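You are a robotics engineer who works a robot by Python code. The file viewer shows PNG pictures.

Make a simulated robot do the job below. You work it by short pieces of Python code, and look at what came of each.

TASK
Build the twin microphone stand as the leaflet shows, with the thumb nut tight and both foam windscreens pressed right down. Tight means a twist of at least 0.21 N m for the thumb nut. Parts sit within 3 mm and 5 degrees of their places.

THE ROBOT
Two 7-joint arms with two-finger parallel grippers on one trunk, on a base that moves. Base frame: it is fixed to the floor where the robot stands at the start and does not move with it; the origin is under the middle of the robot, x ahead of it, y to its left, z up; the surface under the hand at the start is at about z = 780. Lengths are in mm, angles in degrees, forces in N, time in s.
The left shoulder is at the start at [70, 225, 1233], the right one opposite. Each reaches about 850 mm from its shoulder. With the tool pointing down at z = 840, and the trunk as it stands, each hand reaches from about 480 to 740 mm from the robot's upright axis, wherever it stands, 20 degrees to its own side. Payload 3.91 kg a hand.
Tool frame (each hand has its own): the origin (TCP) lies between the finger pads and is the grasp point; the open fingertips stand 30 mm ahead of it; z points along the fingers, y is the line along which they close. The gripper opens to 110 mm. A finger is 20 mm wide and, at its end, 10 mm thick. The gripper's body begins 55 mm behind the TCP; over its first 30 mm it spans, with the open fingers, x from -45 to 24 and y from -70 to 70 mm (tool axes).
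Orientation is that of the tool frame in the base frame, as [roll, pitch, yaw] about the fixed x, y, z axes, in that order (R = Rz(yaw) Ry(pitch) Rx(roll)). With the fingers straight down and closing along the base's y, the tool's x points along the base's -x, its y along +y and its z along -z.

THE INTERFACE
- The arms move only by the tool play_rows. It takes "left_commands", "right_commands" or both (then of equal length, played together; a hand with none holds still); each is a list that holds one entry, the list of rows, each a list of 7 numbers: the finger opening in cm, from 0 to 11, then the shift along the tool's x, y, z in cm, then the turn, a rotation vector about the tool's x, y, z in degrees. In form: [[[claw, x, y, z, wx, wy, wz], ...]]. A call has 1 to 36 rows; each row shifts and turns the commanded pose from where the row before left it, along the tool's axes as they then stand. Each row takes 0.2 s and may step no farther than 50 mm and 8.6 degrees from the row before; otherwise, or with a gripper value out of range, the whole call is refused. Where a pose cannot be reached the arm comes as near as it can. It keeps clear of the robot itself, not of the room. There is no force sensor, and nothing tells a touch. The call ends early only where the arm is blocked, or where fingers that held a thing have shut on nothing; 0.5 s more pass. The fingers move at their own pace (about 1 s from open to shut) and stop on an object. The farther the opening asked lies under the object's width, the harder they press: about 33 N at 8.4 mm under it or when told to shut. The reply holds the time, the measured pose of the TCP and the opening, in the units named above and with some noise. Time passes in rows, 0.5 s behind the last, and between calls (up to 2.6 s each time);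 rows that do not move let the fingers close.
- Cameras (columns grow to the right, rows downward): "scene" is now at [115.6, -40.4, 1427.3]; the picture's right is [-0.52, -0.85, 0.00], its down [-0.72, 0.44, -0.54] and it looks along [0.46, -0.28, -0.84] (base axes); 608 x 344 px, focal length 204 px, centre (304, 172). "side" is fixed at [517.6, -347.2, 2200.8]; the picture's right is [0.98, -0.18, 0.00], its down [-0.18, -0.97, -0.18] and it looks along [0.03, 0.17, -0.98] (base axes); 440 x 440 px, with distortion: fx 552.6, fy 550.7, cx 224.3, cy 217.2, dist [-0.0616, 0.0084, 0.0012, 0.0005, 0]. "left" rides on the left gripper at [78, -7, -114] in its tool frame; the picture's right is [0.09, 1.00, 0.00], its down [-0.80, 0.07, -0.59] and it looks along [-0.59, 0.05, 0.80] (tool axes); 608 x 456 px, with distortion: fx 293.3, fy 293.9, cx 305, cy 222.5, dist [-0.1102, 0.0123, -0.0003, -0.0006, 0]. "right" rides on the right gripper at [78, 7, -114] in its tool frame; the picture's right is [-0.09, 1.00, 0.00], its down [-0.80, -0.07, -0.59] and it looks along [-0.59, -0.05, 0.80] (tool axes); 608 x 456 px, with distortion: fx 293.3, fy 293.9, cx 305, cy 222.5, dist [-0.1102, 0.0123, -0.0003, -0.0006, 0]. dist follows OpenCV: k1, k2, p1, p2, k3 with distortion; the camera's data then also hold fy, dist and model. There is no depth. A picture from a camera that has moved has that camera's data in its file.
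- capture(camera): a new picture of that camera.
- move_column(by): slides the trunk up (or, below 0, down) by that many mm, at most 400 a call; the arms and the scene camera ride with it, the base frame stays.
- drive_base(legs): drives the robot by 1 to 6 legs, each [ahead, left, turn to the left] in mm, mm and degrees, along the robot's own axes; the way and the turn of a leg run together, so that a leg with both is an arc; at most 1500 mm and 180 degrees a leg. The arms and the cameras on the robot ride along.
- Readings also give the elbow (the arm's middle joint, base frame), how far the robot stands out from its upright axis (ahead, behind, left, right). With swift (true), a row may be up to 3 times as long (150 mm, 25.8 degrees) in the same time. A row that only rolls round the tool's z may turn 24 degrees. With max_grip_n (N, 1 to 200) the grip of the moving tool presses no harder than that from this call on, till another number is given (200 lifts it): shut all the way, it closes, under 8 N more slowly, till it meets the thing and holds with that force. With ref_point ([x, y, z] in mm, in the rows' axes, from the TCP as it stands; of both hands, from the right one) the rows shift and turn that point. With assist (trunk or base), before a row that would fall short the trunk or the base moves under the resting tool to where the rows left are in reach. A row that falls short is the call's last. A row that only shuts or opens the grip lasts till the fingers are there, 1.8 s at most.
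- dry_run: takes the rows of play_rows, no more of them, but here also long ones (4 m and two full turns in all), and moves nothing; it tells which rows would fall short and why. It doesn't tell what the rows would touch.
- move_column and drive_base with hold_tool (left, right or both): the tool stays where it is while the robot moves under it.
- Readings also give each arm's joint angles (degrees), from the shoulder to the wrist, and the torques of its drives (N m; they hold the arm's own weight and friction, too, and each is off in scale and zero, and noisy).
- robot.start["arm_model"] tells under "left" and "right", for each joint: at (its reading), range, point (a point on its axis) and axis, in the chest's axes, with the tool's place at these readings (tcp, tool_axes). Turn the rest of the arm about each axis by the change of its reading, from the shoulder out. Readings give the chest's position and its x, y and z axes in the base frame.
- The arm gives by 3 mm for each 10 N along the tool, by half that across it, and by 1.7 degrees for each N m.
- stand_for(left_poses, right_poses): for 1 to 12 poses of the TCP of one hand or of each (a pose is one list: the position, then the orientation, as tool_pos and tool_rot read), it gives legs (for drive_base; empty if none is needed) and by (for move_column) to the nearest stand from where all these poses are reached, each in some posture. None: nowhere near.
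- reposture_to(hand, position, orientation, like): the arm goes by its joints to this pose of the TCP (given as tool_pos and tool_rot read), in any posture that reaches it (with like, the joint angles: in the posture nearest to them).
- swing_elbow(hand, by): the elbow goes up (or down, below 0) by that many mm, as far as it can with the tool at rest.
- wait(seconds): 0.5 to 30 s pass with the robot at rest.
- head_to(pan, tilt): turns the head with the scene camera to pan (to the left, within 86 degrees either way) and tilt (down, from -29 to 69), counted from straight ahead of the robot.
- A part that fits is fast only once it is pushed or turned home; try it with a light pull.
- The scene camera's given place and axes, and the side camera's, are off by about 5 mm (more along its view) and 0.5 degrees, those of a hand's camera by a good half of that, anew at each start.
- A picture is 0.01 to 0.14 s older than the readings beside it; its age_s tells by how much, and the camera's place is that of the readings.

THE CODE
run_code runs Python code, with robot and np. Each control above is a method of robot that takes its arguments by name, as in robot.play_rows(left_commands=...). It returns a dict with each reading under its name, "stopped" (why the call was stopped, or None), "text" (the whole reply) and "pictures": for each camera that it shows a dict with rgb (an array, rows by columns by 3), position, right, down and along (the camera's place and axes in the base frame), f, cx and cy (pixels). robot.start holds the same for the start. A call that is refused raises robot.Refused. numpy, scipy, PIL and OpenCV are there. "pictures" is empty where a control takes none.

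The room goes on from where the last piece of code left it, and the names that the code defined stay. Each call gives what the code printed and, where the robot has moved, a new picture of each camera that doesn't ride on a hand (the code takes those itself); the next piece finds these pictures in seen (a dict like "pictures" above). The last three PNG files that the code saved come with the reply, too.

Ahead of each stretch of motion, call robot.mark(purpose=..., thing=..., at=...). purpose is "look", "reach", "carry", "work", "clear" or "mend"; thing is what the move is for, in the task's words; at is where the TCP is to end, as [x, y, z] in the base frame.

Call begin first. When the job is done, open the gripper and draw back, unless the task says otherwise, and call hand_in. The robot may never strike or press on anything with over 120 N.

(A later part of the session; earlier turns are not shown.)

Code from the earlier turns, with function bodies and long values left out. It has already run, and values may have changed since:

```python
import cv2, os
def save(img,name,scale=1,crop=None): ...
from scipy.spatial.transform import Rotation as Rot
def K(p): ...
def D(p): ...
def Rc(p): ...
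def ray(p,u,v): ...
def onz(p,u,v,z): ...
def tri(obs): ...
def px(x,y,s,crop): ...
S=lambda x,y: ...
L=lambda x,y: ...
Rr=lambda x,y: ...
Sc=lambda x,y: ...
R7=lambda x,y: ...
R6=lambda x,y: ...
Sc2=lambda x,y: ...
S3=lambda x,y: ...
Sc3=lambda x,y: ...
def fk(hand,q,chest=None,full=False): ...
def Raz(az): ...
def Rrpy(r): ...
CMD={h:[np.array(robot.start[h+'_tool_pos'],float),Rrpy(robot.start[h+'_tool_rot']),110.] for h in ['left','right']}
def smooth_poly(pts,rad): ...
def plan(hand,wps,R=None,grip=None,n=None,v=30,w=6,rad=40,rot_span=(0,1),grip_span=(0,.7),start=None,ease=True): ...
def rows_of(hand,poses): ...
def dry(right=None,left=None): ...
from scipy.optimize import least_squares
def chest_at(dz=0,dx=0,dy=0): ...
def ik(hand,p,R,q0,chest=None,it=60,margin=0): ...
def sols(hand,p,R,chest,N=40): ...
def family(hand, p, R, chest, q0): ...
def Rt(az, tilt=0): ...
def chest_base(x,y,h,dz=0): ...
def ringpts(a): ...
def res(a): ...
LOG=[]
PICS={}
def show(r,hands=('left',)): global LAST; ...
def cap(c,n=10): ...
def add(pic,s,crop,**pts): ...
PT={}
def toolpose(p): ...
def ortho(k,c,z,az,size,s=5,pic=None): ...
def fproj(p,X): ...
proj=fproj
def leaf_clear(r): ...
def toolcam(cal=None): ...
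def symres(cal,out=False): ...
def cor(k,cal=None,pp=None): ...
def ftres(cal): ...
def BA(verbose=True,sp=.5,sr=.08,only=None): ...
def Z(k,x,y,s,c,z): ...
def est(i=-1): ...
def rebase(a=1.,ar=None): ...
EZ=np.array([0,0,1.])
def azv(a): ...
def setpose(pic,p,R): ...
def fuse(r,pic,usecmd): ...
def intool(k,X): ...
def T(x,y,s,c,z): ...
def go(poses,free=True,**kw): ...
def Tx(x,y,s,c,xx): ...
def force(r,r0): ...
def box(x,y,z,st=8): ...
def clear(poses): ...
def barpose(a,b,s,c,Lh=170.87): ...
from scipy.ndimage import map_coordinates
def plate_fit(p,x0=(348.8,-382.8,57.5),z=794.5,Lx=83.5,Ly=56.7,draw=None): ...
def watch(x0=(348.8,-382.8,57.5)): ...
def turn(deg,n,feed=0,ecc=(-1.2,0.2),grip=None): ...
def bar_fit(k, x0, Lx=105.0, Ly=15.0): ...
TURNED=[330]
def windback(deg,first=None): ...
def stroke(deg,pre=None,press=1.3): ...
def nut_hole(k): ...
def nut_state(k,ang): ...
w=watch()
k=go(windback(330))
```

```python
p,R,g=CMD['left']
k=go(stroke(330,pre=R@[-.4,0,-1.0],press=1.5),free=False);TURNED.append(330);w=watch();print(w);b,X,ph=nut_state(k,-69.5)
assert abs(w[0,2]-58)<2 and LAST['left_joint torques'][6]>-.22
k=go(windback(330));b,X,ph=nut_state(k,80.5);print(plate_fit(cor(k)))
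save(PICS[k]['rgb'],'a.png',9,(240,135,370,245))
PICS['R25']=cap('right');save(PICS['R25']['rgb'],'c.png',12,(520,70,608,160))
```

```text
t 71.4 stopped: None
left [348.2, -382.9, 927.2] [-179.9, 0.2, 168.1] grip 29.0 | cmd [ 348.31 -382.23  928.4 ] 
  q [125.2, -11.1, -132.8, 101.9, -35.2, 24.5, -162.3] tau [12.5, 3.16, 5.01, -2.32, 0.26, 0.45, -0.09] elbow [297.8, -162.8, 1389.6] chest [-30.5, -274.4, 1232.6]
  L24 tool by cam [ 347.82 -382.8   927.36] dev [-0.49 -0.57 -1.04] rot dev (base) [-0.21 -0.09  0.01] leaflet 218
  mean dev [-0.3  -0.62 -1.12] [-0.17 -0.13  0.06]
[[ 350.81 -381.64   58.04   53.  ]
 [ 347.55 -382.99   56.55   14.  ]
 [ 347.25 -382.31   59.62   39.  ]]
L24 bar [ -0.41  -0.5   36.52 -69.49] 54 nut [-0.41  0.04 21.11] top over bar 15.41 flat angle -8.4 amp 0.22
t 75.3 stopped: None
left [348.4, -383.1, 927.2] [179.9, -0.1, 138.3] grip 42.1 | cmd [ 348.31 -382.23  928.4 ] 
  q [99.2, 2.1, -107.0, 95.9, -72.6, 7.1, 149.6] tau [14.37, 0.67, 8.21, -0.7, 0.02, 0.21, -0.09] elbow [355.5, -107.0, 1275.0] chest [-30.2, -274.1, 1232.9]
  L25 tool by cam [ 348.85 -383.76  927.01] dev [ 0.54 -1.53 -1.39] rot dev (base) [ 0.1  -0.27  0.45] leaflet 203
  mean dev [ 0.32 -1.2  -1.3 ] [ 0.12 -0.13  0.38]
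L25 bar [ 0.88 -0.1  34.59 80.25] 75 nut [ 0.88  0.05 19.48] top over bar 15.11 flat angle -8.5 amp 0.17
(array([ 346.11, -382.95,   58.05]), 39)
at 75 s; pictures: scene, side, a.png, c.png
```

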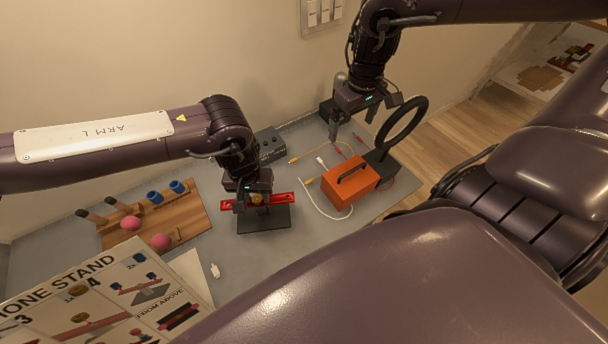

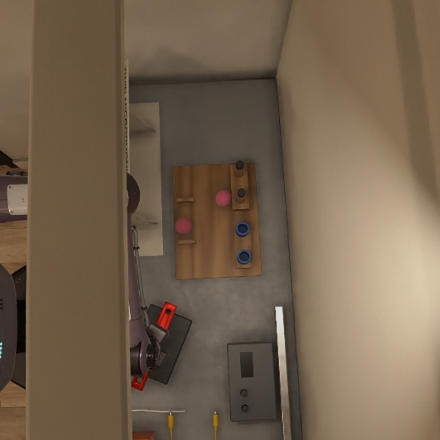

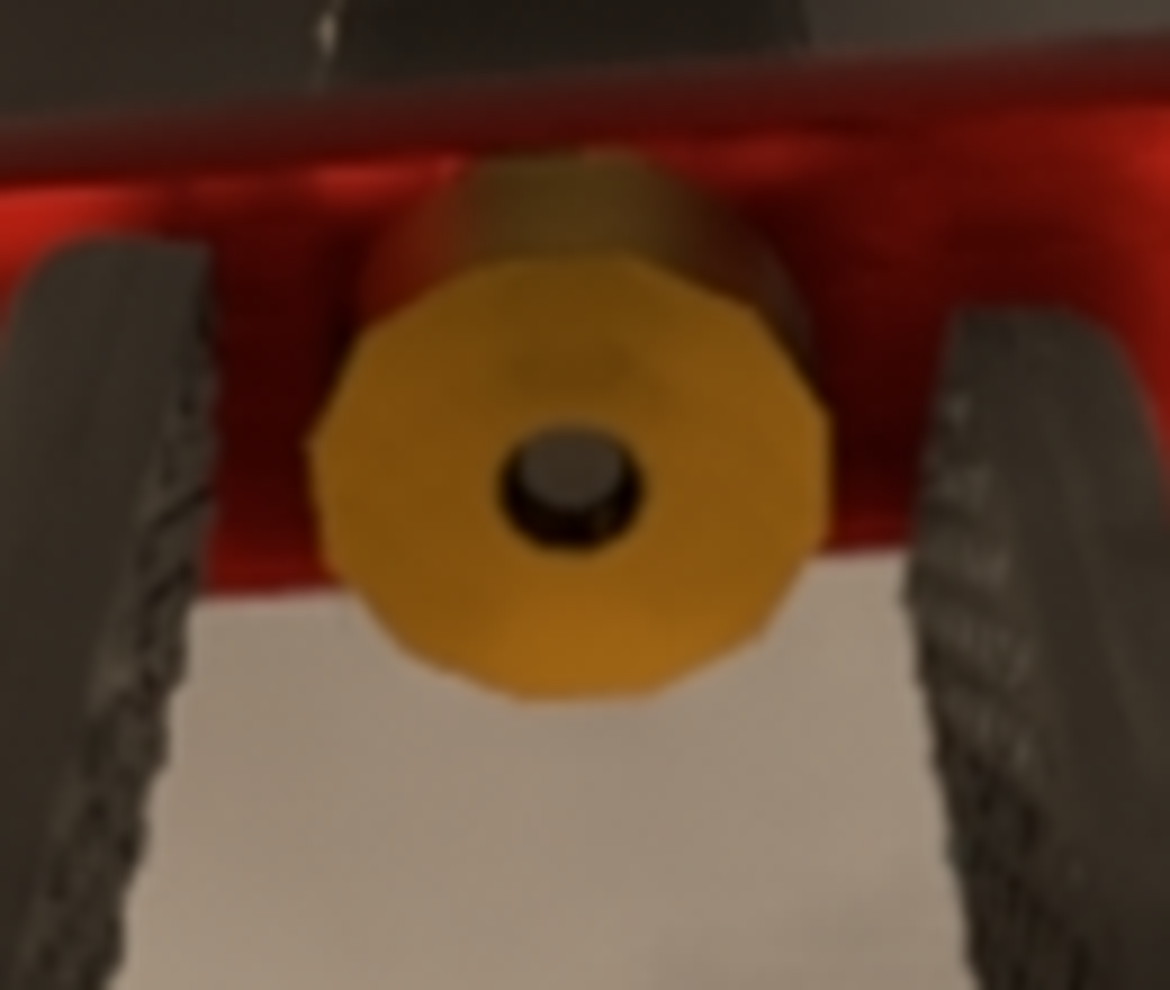

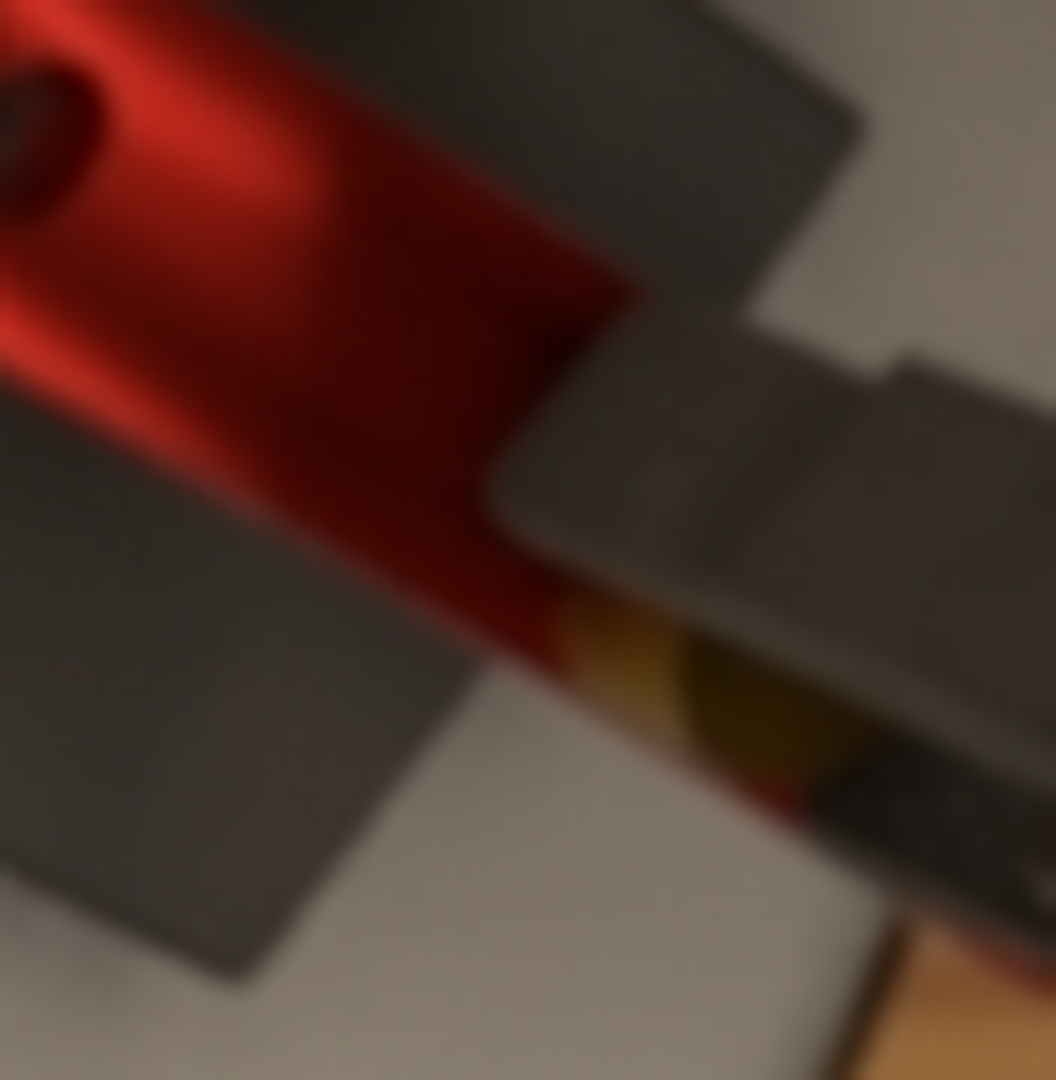

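```python
import io,contextlib
def quiet(f,*a,**kw):
    with contextlib.redirect_stdout(io.StringIO()): return f(*a,**kw)
def roll(deg,n=None):
    p,R,g=CMD['left'];n=n or int(np.ceil(abs(deg)/23.9));return [[p,R@Rot.from_rotvec([0,0,np.radians(deg*i/n)]).as_matrix(),g] for i in range(1,n+1)]
def nut_phase(k):
    g=PICS[k]['f32'];u,v=nut_hole(k);X=onz(toolcam(),u,v,20.5);A=np.radians(np.arange(125,236,2.));rr=[]
    for a in A:
        t=np.linspace(12.5,17,46);uv=proj(toolcam(),X+np.outer(t,[np.cos(a),np.sin(a),0]));vv=map_coordinates(g[...,1]-g[...,2],[uv[:,1],uv[:,0]],order=1);dv=np.abs(np.gradient(vv));w=np.clip(dv-.4*dv.max(),0,None);rr.append((w*t).sum()/w.sum())
    M=np.c_[np.ones_like(A),np.cos(A),np.sin(A),np.cos(12*A),np.sin(12*A)];c=least_squares(lambda c:M@c-rr,[14.8,0,0,0,0],loss='cauchy',f_scale=.2).x
    return round((np.degrees(np.arctan2(c[4],c[3]))/12)%30-15,1),round(float(np.hypot(c[3],c[4])),2),X[:2]
def status(k):
    PICS['Rw']=cap('right',2);a=plate_fit(cor('Rw'))[0][2];p,R=PICS[k]['meas'];t=LAST['left_joint torques'][6]
    print(k,'q7',LAST['left_joint angles'][6],'tau7',t,'yaw lag %.2f'%np.degrees(Rot.from_matrix(R@CMD['left'][1].T).as_rotvec())[2],'dev',p-CMD['left'][0],'z %.1f'%p[2],'grip',LAST['left_gripper_width'],'stand %.2f'%a,'nut',nut_phase(k));return t,a
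p,R,g=CMD['left']
k=quiet(go,stroke(186,pre=R@[.4,0,-.6],press=2.0),free=False,max_grip_n=18);TURNED.append(186);t,a=status(k)
for i in range(6):
    if t<-.19 or abs(a-58)>.8: break
    k=quiet(go,roll(23.9),free=False);TURNED.append(23.9);t,a=status(k)
save(PICS[k]['rgb'],'a.png',9,(240,135,370,245))
```

```text
L26 q7 -23.5 tau7 -0.12 yaw lag 0.13 dev [-0.28 -0.28 -0.61] z 926.4 grip 27.5 stand 58.06 nut (np.float64(-10.0), 0.16, array([0.49, 0.05]))
L27 q7 -46.7 tau7 -0.06 yaw lag -0.02 dev [ 0.43 -1.13 -0.83] z 926.2 grip 29.6 stand 58.06 nut (np.float64(-0.4), 0.1, array([0.15, 0.01]))
L28 q7 -70.3 tau7 -0.04 yaw lag -0.07 dev [ 0.08 -0.04 -2.65] z 924.4 grip 27.2 stand 58.02 nut (np.float64(8.1), 0.16, array([-0.11,  0.04]))
L29 q7 -94.0 tau7 -0.09 yaw lag 0.19 dev [ 0.46 -0.72 -1.7 ] z 925.3 grip 29.4 stand 58.05 nut (np.float64(14.4), 0.17, array([0.08, 0.03]))
L30 q7 -118.0 tau7 -0.34 yaw lag 0.24 dev [ 0.9  -1.82 -1.74] z 925.3 grip 27.5 stand 57.94 nut (np.float64(-8.9), 0.16, array([-1.23,  0.06]))
at 83 s; pictures: scene, side, a.png
```

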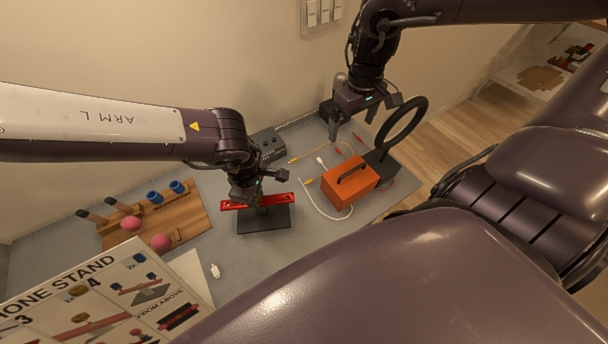

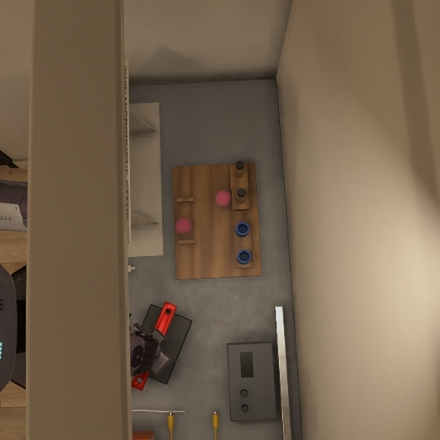

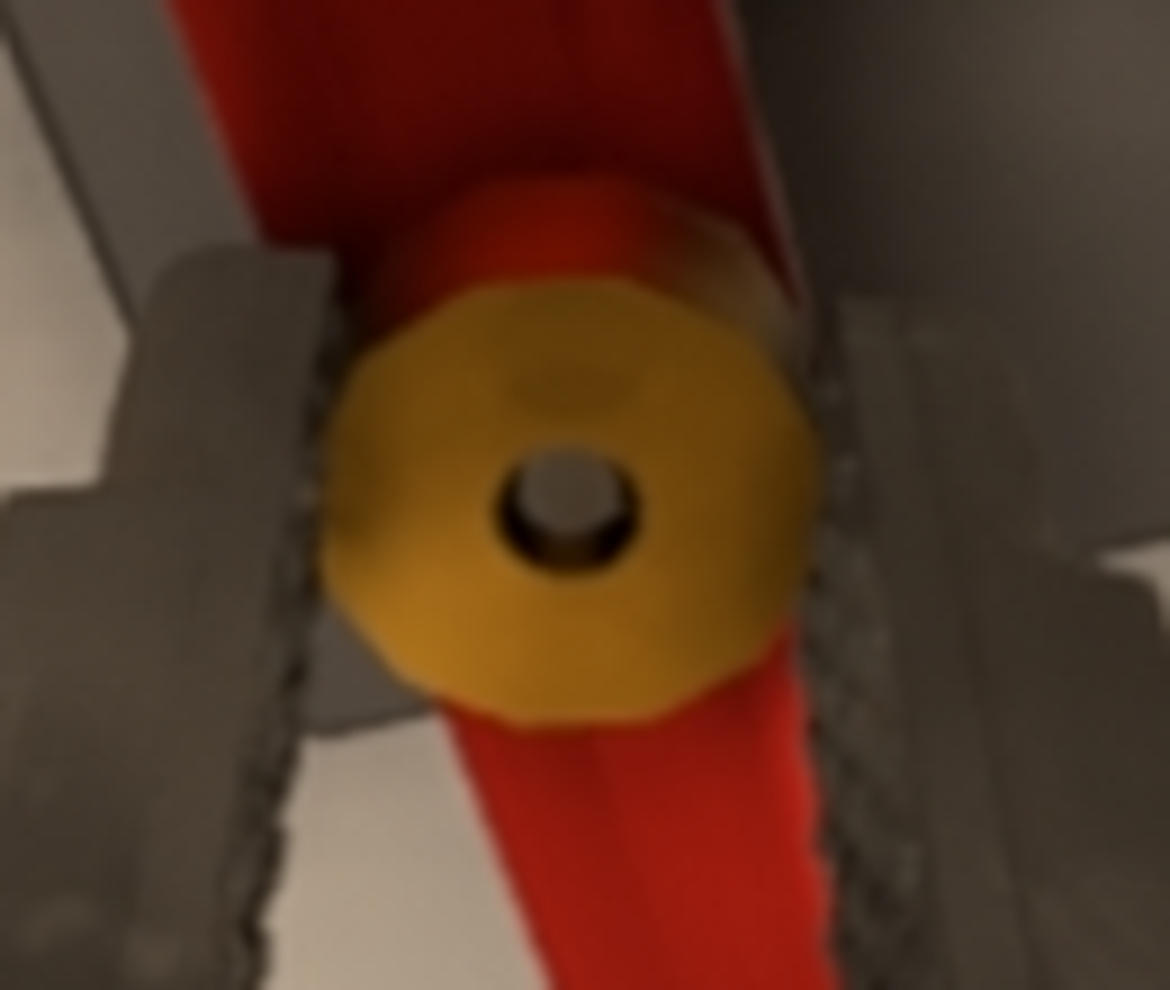

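```python
for kk,a in [('L26',-105.7),('L27',-129.6),('L30',-21.35)]: nut_state(kk,a)
print([l['left_joint torques'][6] for l in LOG])
p,R,g=CMD['left']
k=quiet(go,[[p,R,0],[p-EZ*1.5,R,0]]+[[q[0]-EZ*1.5,q[1],0] for q in roll(6,2)],free=False,max_grip_n=28);t,a=status(k)
if abs(a-58)<1:
    k=quiet(go,roll(6,2),free=False);t,a=status(k)
save(np.hstack([PICS[k]['rgb'][140:225,260:350] for k in ['L25','L26','L30',k]]),'a.png',4.5)
```

```text
L26 bar [   1.34   -0.38   33.46 -105.56] 75 nut [ 1.34 -0.01 19.01] top over bar 14.45 flat angle -10.4 amp 0.18
L27 bar [   0.51    1.41   36.16 -129.39] 45 nut [ 0.51 -0.01 19.88] top over bar 16.28 flat angle 1.8 amp 0.18
L30 bar [ -0.31  -0.8   36.78 -20.98] 20 nut [-0.31 -0.   18.93] top over bar 17.85 flat angle -10.1 amp 0.21
[-0.08, 0.02, -0.11, -0.05, -0.01, -0.03, -0.04, -0.06, -0.05, -0.08, -0.02, -0.04, 0.0, -0.04, -0.08, -0.07, -0.07, -0.11, 0.01, -0.09, -0.05, -0.07, -0.1, -0.09, -0.09, -0.12, -0.06, -0.04, -0.09, -0.34]
L31 q7 -123.4 tau7 -0.49 yaw lag 1.15 dev [ 0.58 -1.1  -0.26] z 925.2 grip 27.5 stand 57.99 nut (np.float64(-9.2), 0.18, array([-1.19,  0.06]))
L32 q7 -128.8 tau7 -0.47 yaw lag 1.13 dev [ 0.79 -1.46 -1.06] z 924.4 grip 28.3 stand 57.97 nut (np.float64(14.2), 0.18, array([-1.23,  0.09]))
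at 85 s; pictures: scene, side, a.png
```

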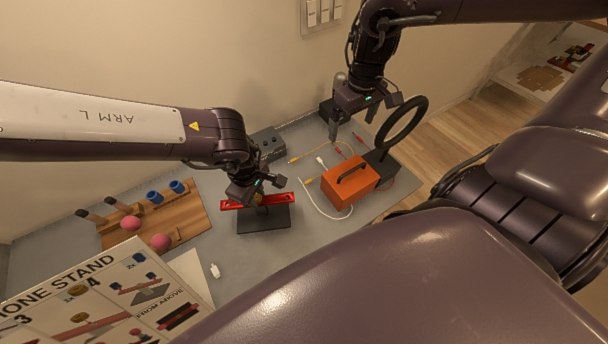

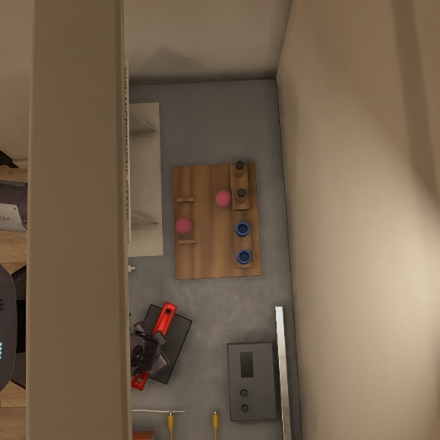

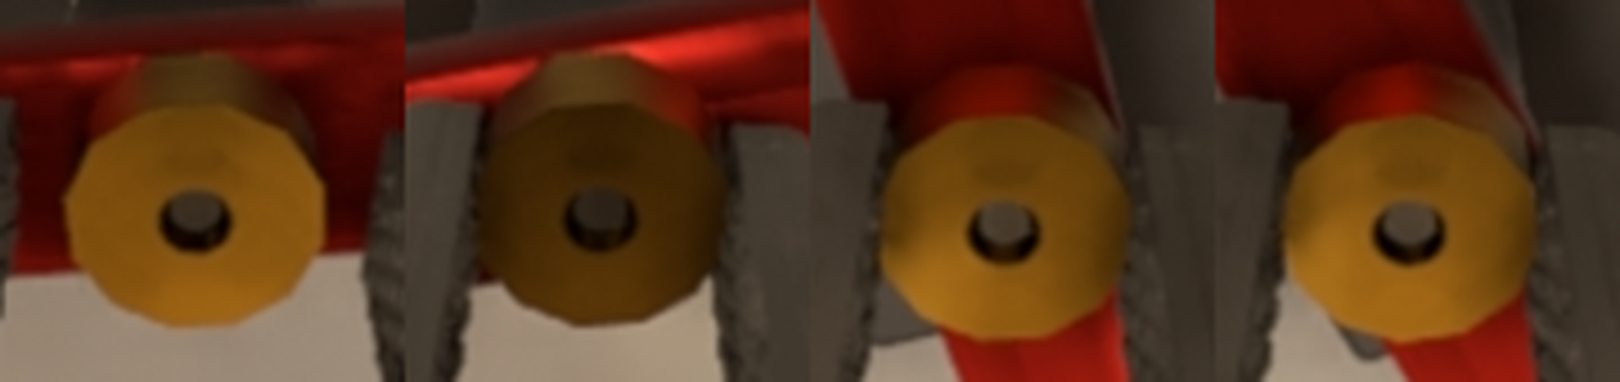

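```python
def circ(P):
    P=np.array(P)[:,:2];A=np.c_[2*P,np.ones(len(P))];c=np.linalg.lstsq(A,(P**2).sum(1),rcond=None)[0];return c[:2],np.sqrt(c[2]+c[0]**2+c[1]**2)
c=(50,0)
print('L inner',circ([Z('L2',x,y,5.5,c,844.3) for x,y in [(305,915),(390,837),(543,980),(460,1058),(340,1000),(500,890)]]))
print('L outer',circ([Z('L2',x,y,5.5,c,844.3) for x,y in [(268,900),(380,787),(595,985),(480,1089),(320,1015),(530,865)]]))
print('R inner',circ([Z('L2',x,y,5.5,c,844.3) for x,y in [(94,130),(200,3),(386,210),(270,339)]]))
for z in [798,801,804,807]: print(z,circ([Z('L2',x,y,5.5,c,z) for x,y in [(550,665),(640,695),(695,760),(717,825),(705,880)]]))
print(PT['blk1'])
print('bar hole',circ([Z('L12',x,y,2.5,(0,0),891.5) for x,y in [(383,329),(407,307),(438,338),(413,360)]]))
HR=PT['holdR']*[1,1,0];HL=PT['holdL']*[1,1,0];p,R,g=CMD['left']
ps=plan('left',[p*[1,1,0]+EZ*965,HR+EZ*945,HR+EZ*849],Raz(245),grip=56,rad=60,rot_span=(.08,.85),v=28);print(clear(ps));dry(left=ps)
```

```text
L inner (array([ 606.54, -141.11]), np.float64(12.46780657733922))
L outer (array([ 605.76, -141.52]), np.float64(16.861418618302356))
R inner (array([ 596.91, -210.84]), np.float64(12.591062455659621))
798 (array([ 610.91, -138.51]), np.float64(17.825930021781566))
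801 (array([ 609.21, -139.59]), np.float64(17.543086780993914))
804 (array([ 607.51, -140.67]), np.float64(17.260243540222106))
807 (array([ 605.81, -141.76]), np.float64(16.977400299423973))
[ 587.51 -114.42  804.94]
bar hole (array([ 303.18, -454.25]), np.float64(6.657377367800325))
(107, 6, 'wall', 28, 'rows', 18)
every row is in reach
at 85 s; pictures: scene, side
```

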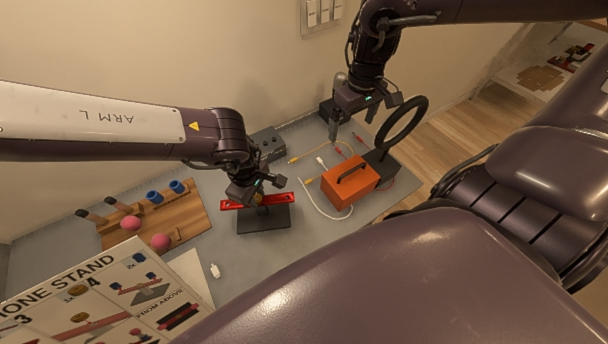

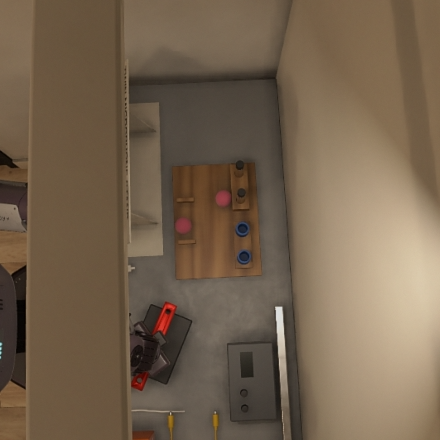

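```python
robot.mark(purpose='clear',thing='thumb nut',at=[348,-382,927])
p,R,g=CMD['left']
k=go([[p+EZ*1.5,R,0],[p+EZ*1.5,R,56]],max_grip_n=200)
save(PICS[k]['rgb'],'b.png',9,(240,135,370,245));print(nut_phase(k))
robot.mark(purpose='reach',thing='first blue microphone holder',at=[597,-211,849])
ps=plan('left',[p*[1,1,0]+EZ*965,HR+EZ*945,HR+EZ*848],Raz(250),grip=56,rad=60,rot_span=(.08,.85),v=28);print(clear(ps))
k=go(ps)
save(PICS[k]['rgb'],'a.png',4,(110,0,510,270))
```

```text
t 85.7 stopped: None
left [347.0, -384.4, 926.6] [-179.8, 0.1, -155.5] grip 56.4 | cmd [ 348.02 -381.97  927.  ] 
  q [120.8, -8.2, -128.8, 101.1, -42.4, 22.1, -129.6] tau [13.82, 3.05, 5.27, -3.11, 0.09, 0.18, -0.1] elbow [311.7, -150.2, 1375.0] chest [-31.8, -274.5, 1233.8]
  L33 tool by cam [ 347.14 -383.11  924.39] dev [-0.87 -1.14 -2.61] rot dev (base) [-0.08 -0.2  -0.04] leaflet 218
  mean dev [-0.94 -1.79 -1.5 ] [-0.11 -0.19  0.03]
(np.float64(12.8), 0.18, array([-1.84, -0.73]))
(107, 5, 'wall', 30, 'rows', 18)
t 89.8 stopped: None
left [598.5, -212.3, 847.6] [-179.9, 0.2, -109.9] grip 56.4 | cmd [ 597.13 -210.91  848.  ] 
  q [93.7, 8.3, -132.6, 52.6, -56.1, 26.8, -140.8] tau [20.04, -1.01, 4.64, -3.39, 0.13, 0.18, -0.05] elbow [363.9, -69.8, 1236.6] chest [-31.1, -274.0, 1232.9]
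  L34 tool by cam [ 598.37 -210.88  847.53] dev [ 1.24  0.03 -0.47] rot dev (base) [ 0.19 -0.22  0.2 ] leaflet 166
  mean dev [ 1.31 -0.68 -0.44] [ 0.17 -0.19  0.15]
at 90 s; pictures: scene, side, b.png, a.png
```

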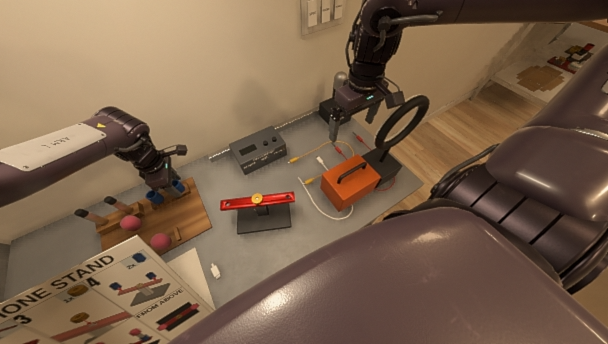

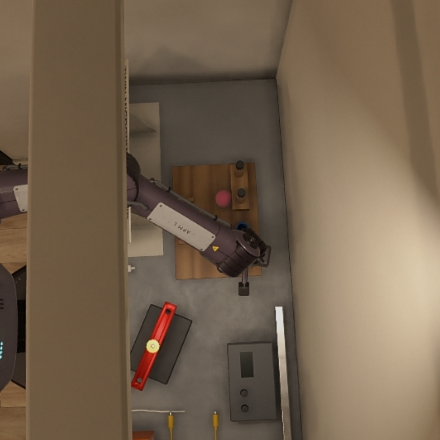

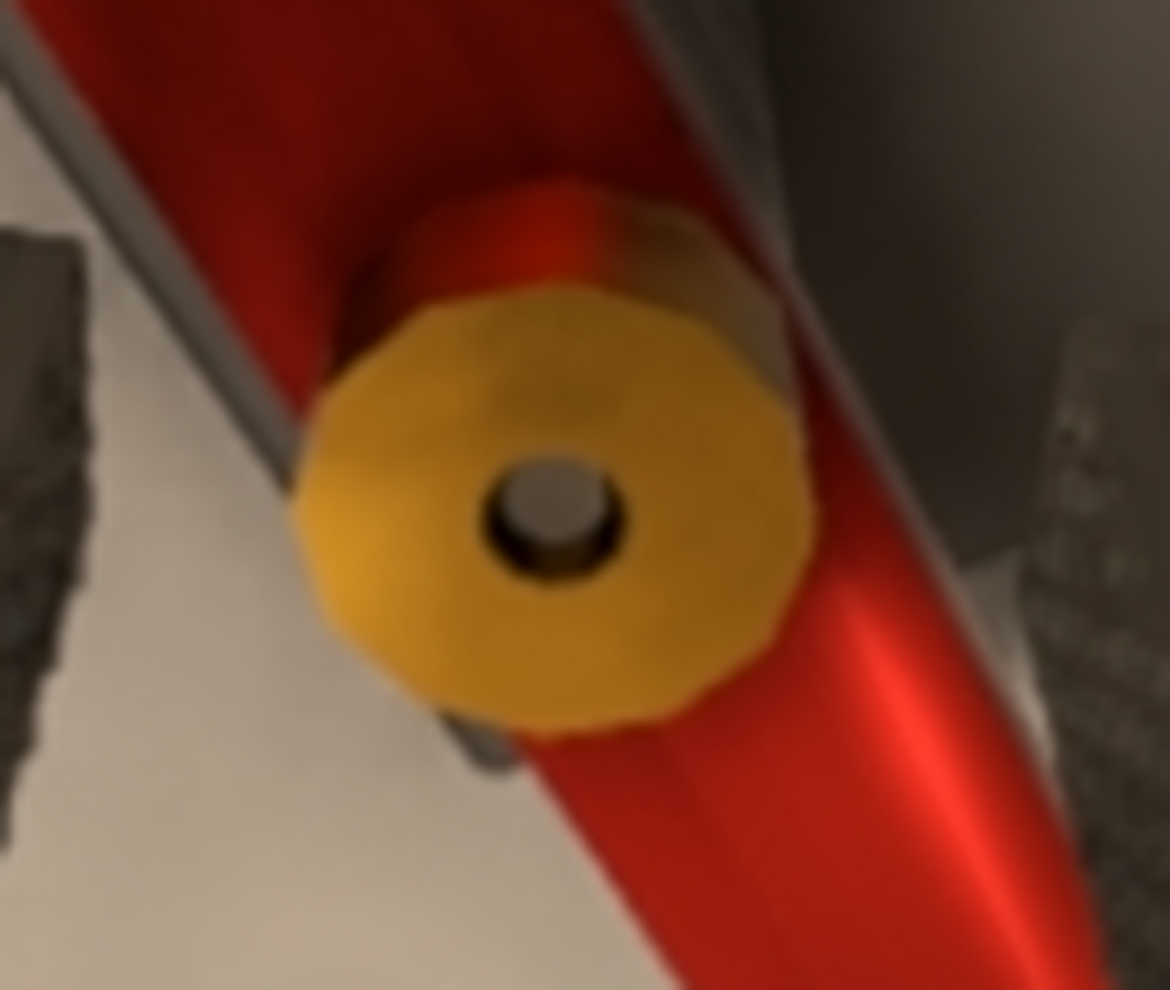

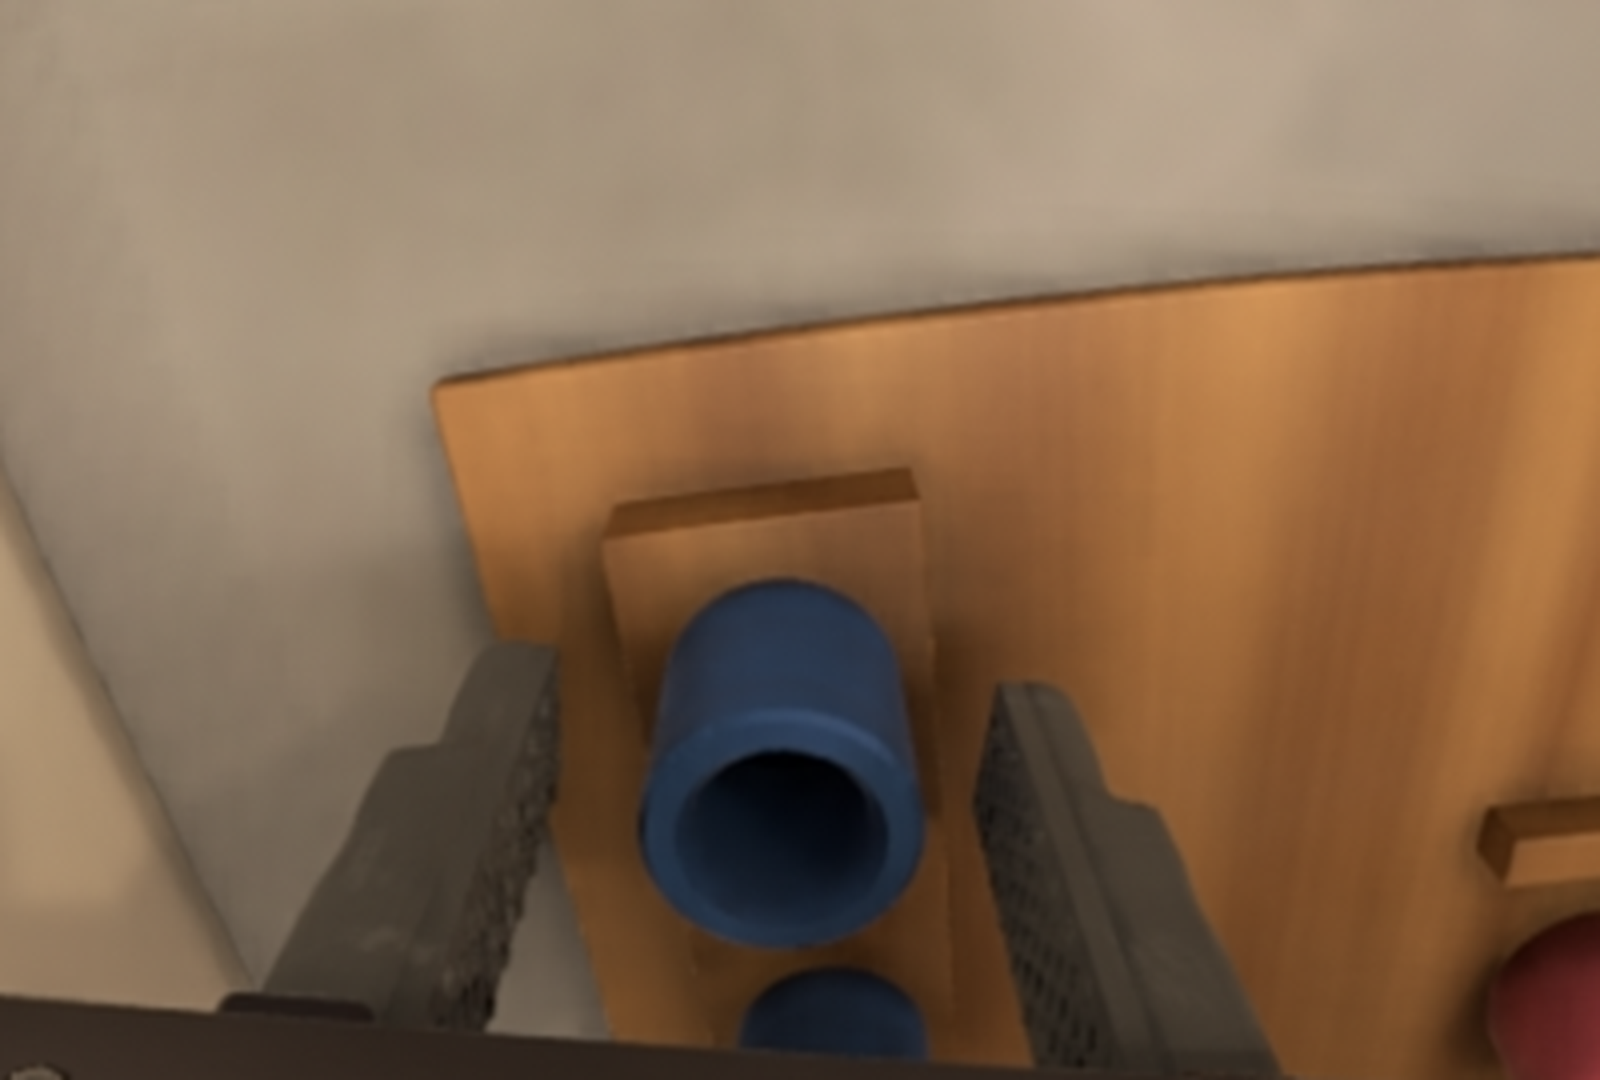

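```python
def ring_edges(p,img,C,r,angs,rng=2.5,sign=0,n=41):
    out=[];t=np.linspace(-rng,rng,n)
    for a in np.radians(angs):
        e=np.array([np.cos(a),np.sin(a),0]);uv=proj(p,C+np.outer(r+t,e))
        if uv.min()<1 or uv[:,0].max()>img.shape[1]-2 or uv[:,1].max()>img.shape[0]-2: continue
        v=map_coordinates(img,[uv[:,1],uv[:,0]],order=1);dv=np.gradient(v);dv=np.abs(dv) if sign==0 else dv*sign
        if dv.max()<=0: continue
        w=np.clip(dv-.4*dv.max(),0,None);out.append(proj(p,C+(r+(w*t).sum()/w.sum())*e)[0])
    return np.array(out)
def ring_fit(p,img,C,r,angs,sign=0,rng=2.5,fixr=False):
    C=np.array(C,float)
    for it in range(3):
        uv=ring_edges(p,img,C,r,angs,rng if it==0 else min(rng,1.8),sign);P_=np.array([onz(p,u,v,C[2])[:2] for u,v in uv])
        s=least_squares(lambda x:np.r_[np.linalg.norm(P_-x[:2],axis=1)-x[2],(x[2]-r)*(100 if fixr else 0)] if not fixr else np.r_[np.linalg.norm(P_-x[:2],axis=1)-r,x[2]-r],np.r_[C[:2],r],loss='cauchy',f_scale=.3);C[:2]=s.x[:2];r=s.x[2]
    return np.r_[C,r,np.median(np.abs(s.fun))]
def holder_in_hand(k,C=(0,0,3.5),h=39):
    g=PICS[k]['f32'];blue=g[...,2]-g[...,0];tc=toolcam()
    a=ring_fit(tc,g[...,2],C,12.5,np.arange(-130,131,5),+1,3);b=ring_fit(tc,g[...,0],C,16.9,np.arange(115,246,5),+1,3,True);c=ring_fit(tc,g[...,0],np.array(C)+[0,0,h],16.9,np.arange(-60,61,4),+1,3,True)
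    print(k,'inner',a,'outer far',b,'foot',c);return a,b,c
a,b,c=holder_in_hand(k,(0,2,3.5))
p,R,g=CMD['left'];q=p+R@[a[0],a[1],0]
k=go([[q,R,g],[q,R,0]],free=False);holder_in_hand(k)
save(PICS[k]['rgb'],'a.png',4,(110,0,510,270))
```

```text
L34 inner [-1.65  1.35  3.5  12.58  0.11] outer far [-0.54  1.15  3.5  16.9   0.08] foot [-0.93  1.29 42.5  16.9   0.06]
t 90.9 stopped: None
left [597.1, -210.5, 847.7] [-180.0, 0.2, -110.0] grip 32.4 | cmd [ 596.43 -208.89  848.  ] 
  q [93.8, 8.6, -132.6, 53.0, -56.2, 26.7, -140.8] tau [19.34, 0.04, 4.55, -2.79, 0.01, 0.03, -0.03] elbow [362.9, -68.3, 1239.0] chest [-31.2, -274.0, 1232.9]
  L35 tool by cam [ 596.77 -208.84  846.45] dev [ 0.35  0.05 -1.55] rot dev (base) [ 0.37 -0.17  0.12] leaflet 167
  mean dev [ 0.51 -0.78 -0.92] [ 0.28 -0.12  0.06]
L35 inner [ 1.72 -0.19  3.5  10.96  0.14] outer far [ 1.01 -0.12  3.5  16.9   0.07] foot [ 0.57  0.06 42.5  16.9   0.04]
at 91 s; pictures: scene, side, a.png
```

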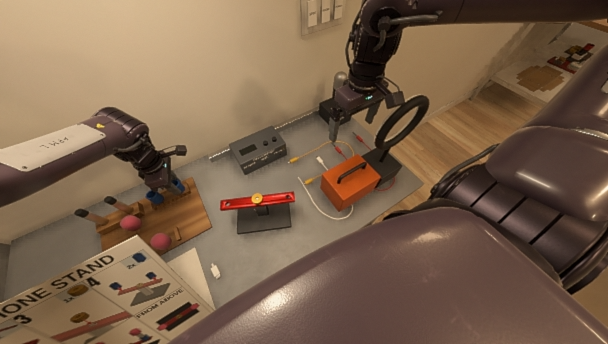

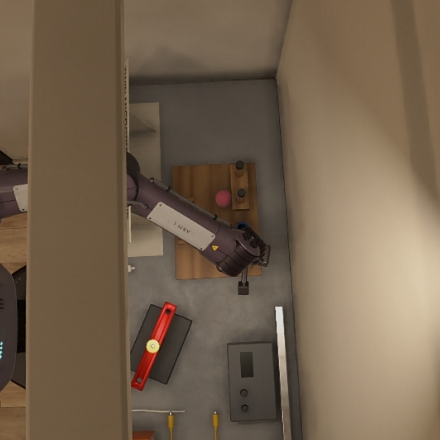

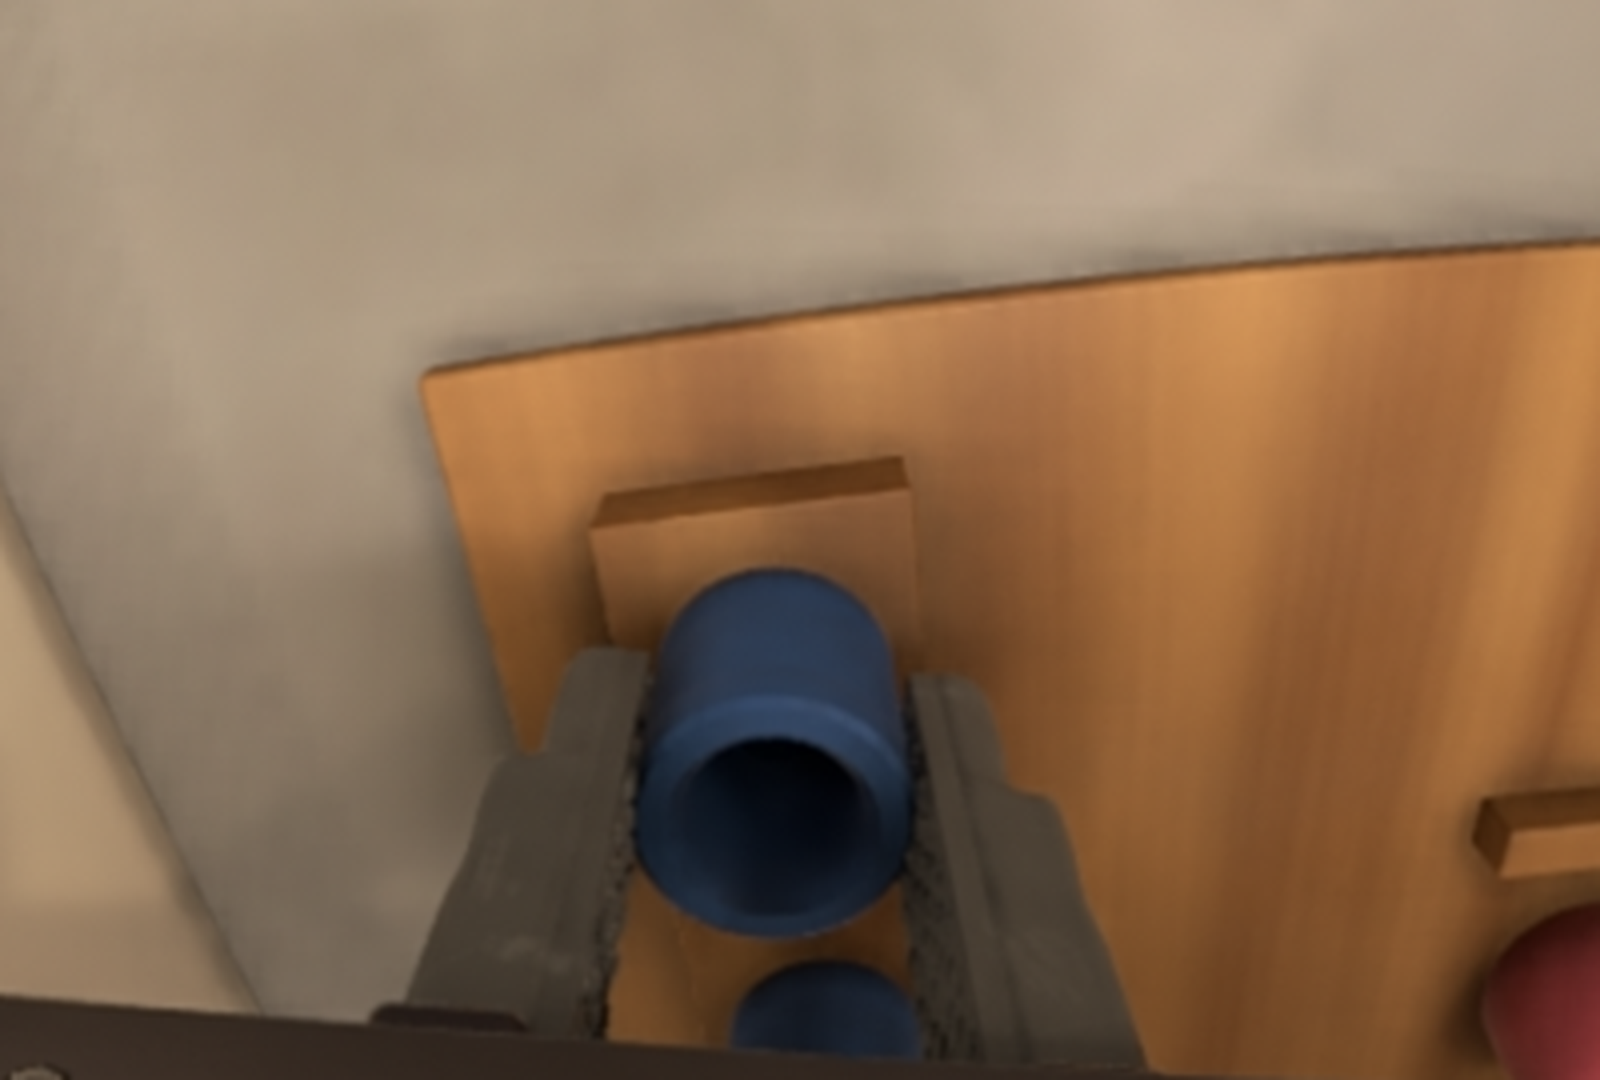

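```python
HOLE={'R':Z('L12',410,333,2.5,(0,0),891.5),'L':Z('L12',1116,363,2.5,(0,0),891.5)};print(HOLE)
robot.mark(purpose='carry',thing='first blue microphone holder',at=[303,-454,934])
p,R,g=CMD['left'];w=HOLE['R']*[1,1,0]-19*azv(250)+EZ*957
ps=plan('left',[p+EZ*20],n=3,ease=False)
ps+=plan('left',[p*[1,1,0]+EZ*975,w+EZ*12+[25,20,0],w],rad=[80,25],v=30,start=ps[-1]);print(clear(ps))
k=go(ps);REF=LOG[-1];holder_in_hand(k)
save(PICS[k]['rgb'],'a.png',4,(110,0,510,270))
PICS['Rw']=cap('right');save(PICS['Rw']['rgb'],'c.png',7,(440,10,608,160))
```

```text
{'R': array([ 302.93, -454.17,  891.5 ]), 'L': array([ 394.85, -310.14,  891.5 ])}
(104, 12, 'wall', 31, 'rows', 22)
t 95.9 stopped: None
left [309.1, -437.2, 955.8] [179.9, -0.1, -109.9] grip 32.4 | cmd [ 309.43 -436.31  957.  ] 
  q [105.5, -8.6, -105.9, 92.7, -70.9, 14.3, -90.5] tau [14.06, 1.34, 8.11, -1.5, -0.03, 0.03, -0.02] elbow [336.0, -162.7, 1303.2] chest [-31.0, -274.5, 1232.3]
  L36 tool by cam [ 308.34 -437.78  954.84] dev [-1.09 -1.47 -2.16] rot dev (base) [0.12 0.07 0.01] leaflet 248
  mean dev [-0.71 -1.18 -1.68] [0.03 0.1  0.05]
L36 inner [ 1.73  0.01  3.5  10.89  0.15] outer far [ 0.87 -0.06  3.5  16.9   0.1 ] foot [ 0.4   0.02 42.5  16.9   0.07]
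at 96 s; pictures: scene, side, a.png, c.png
```

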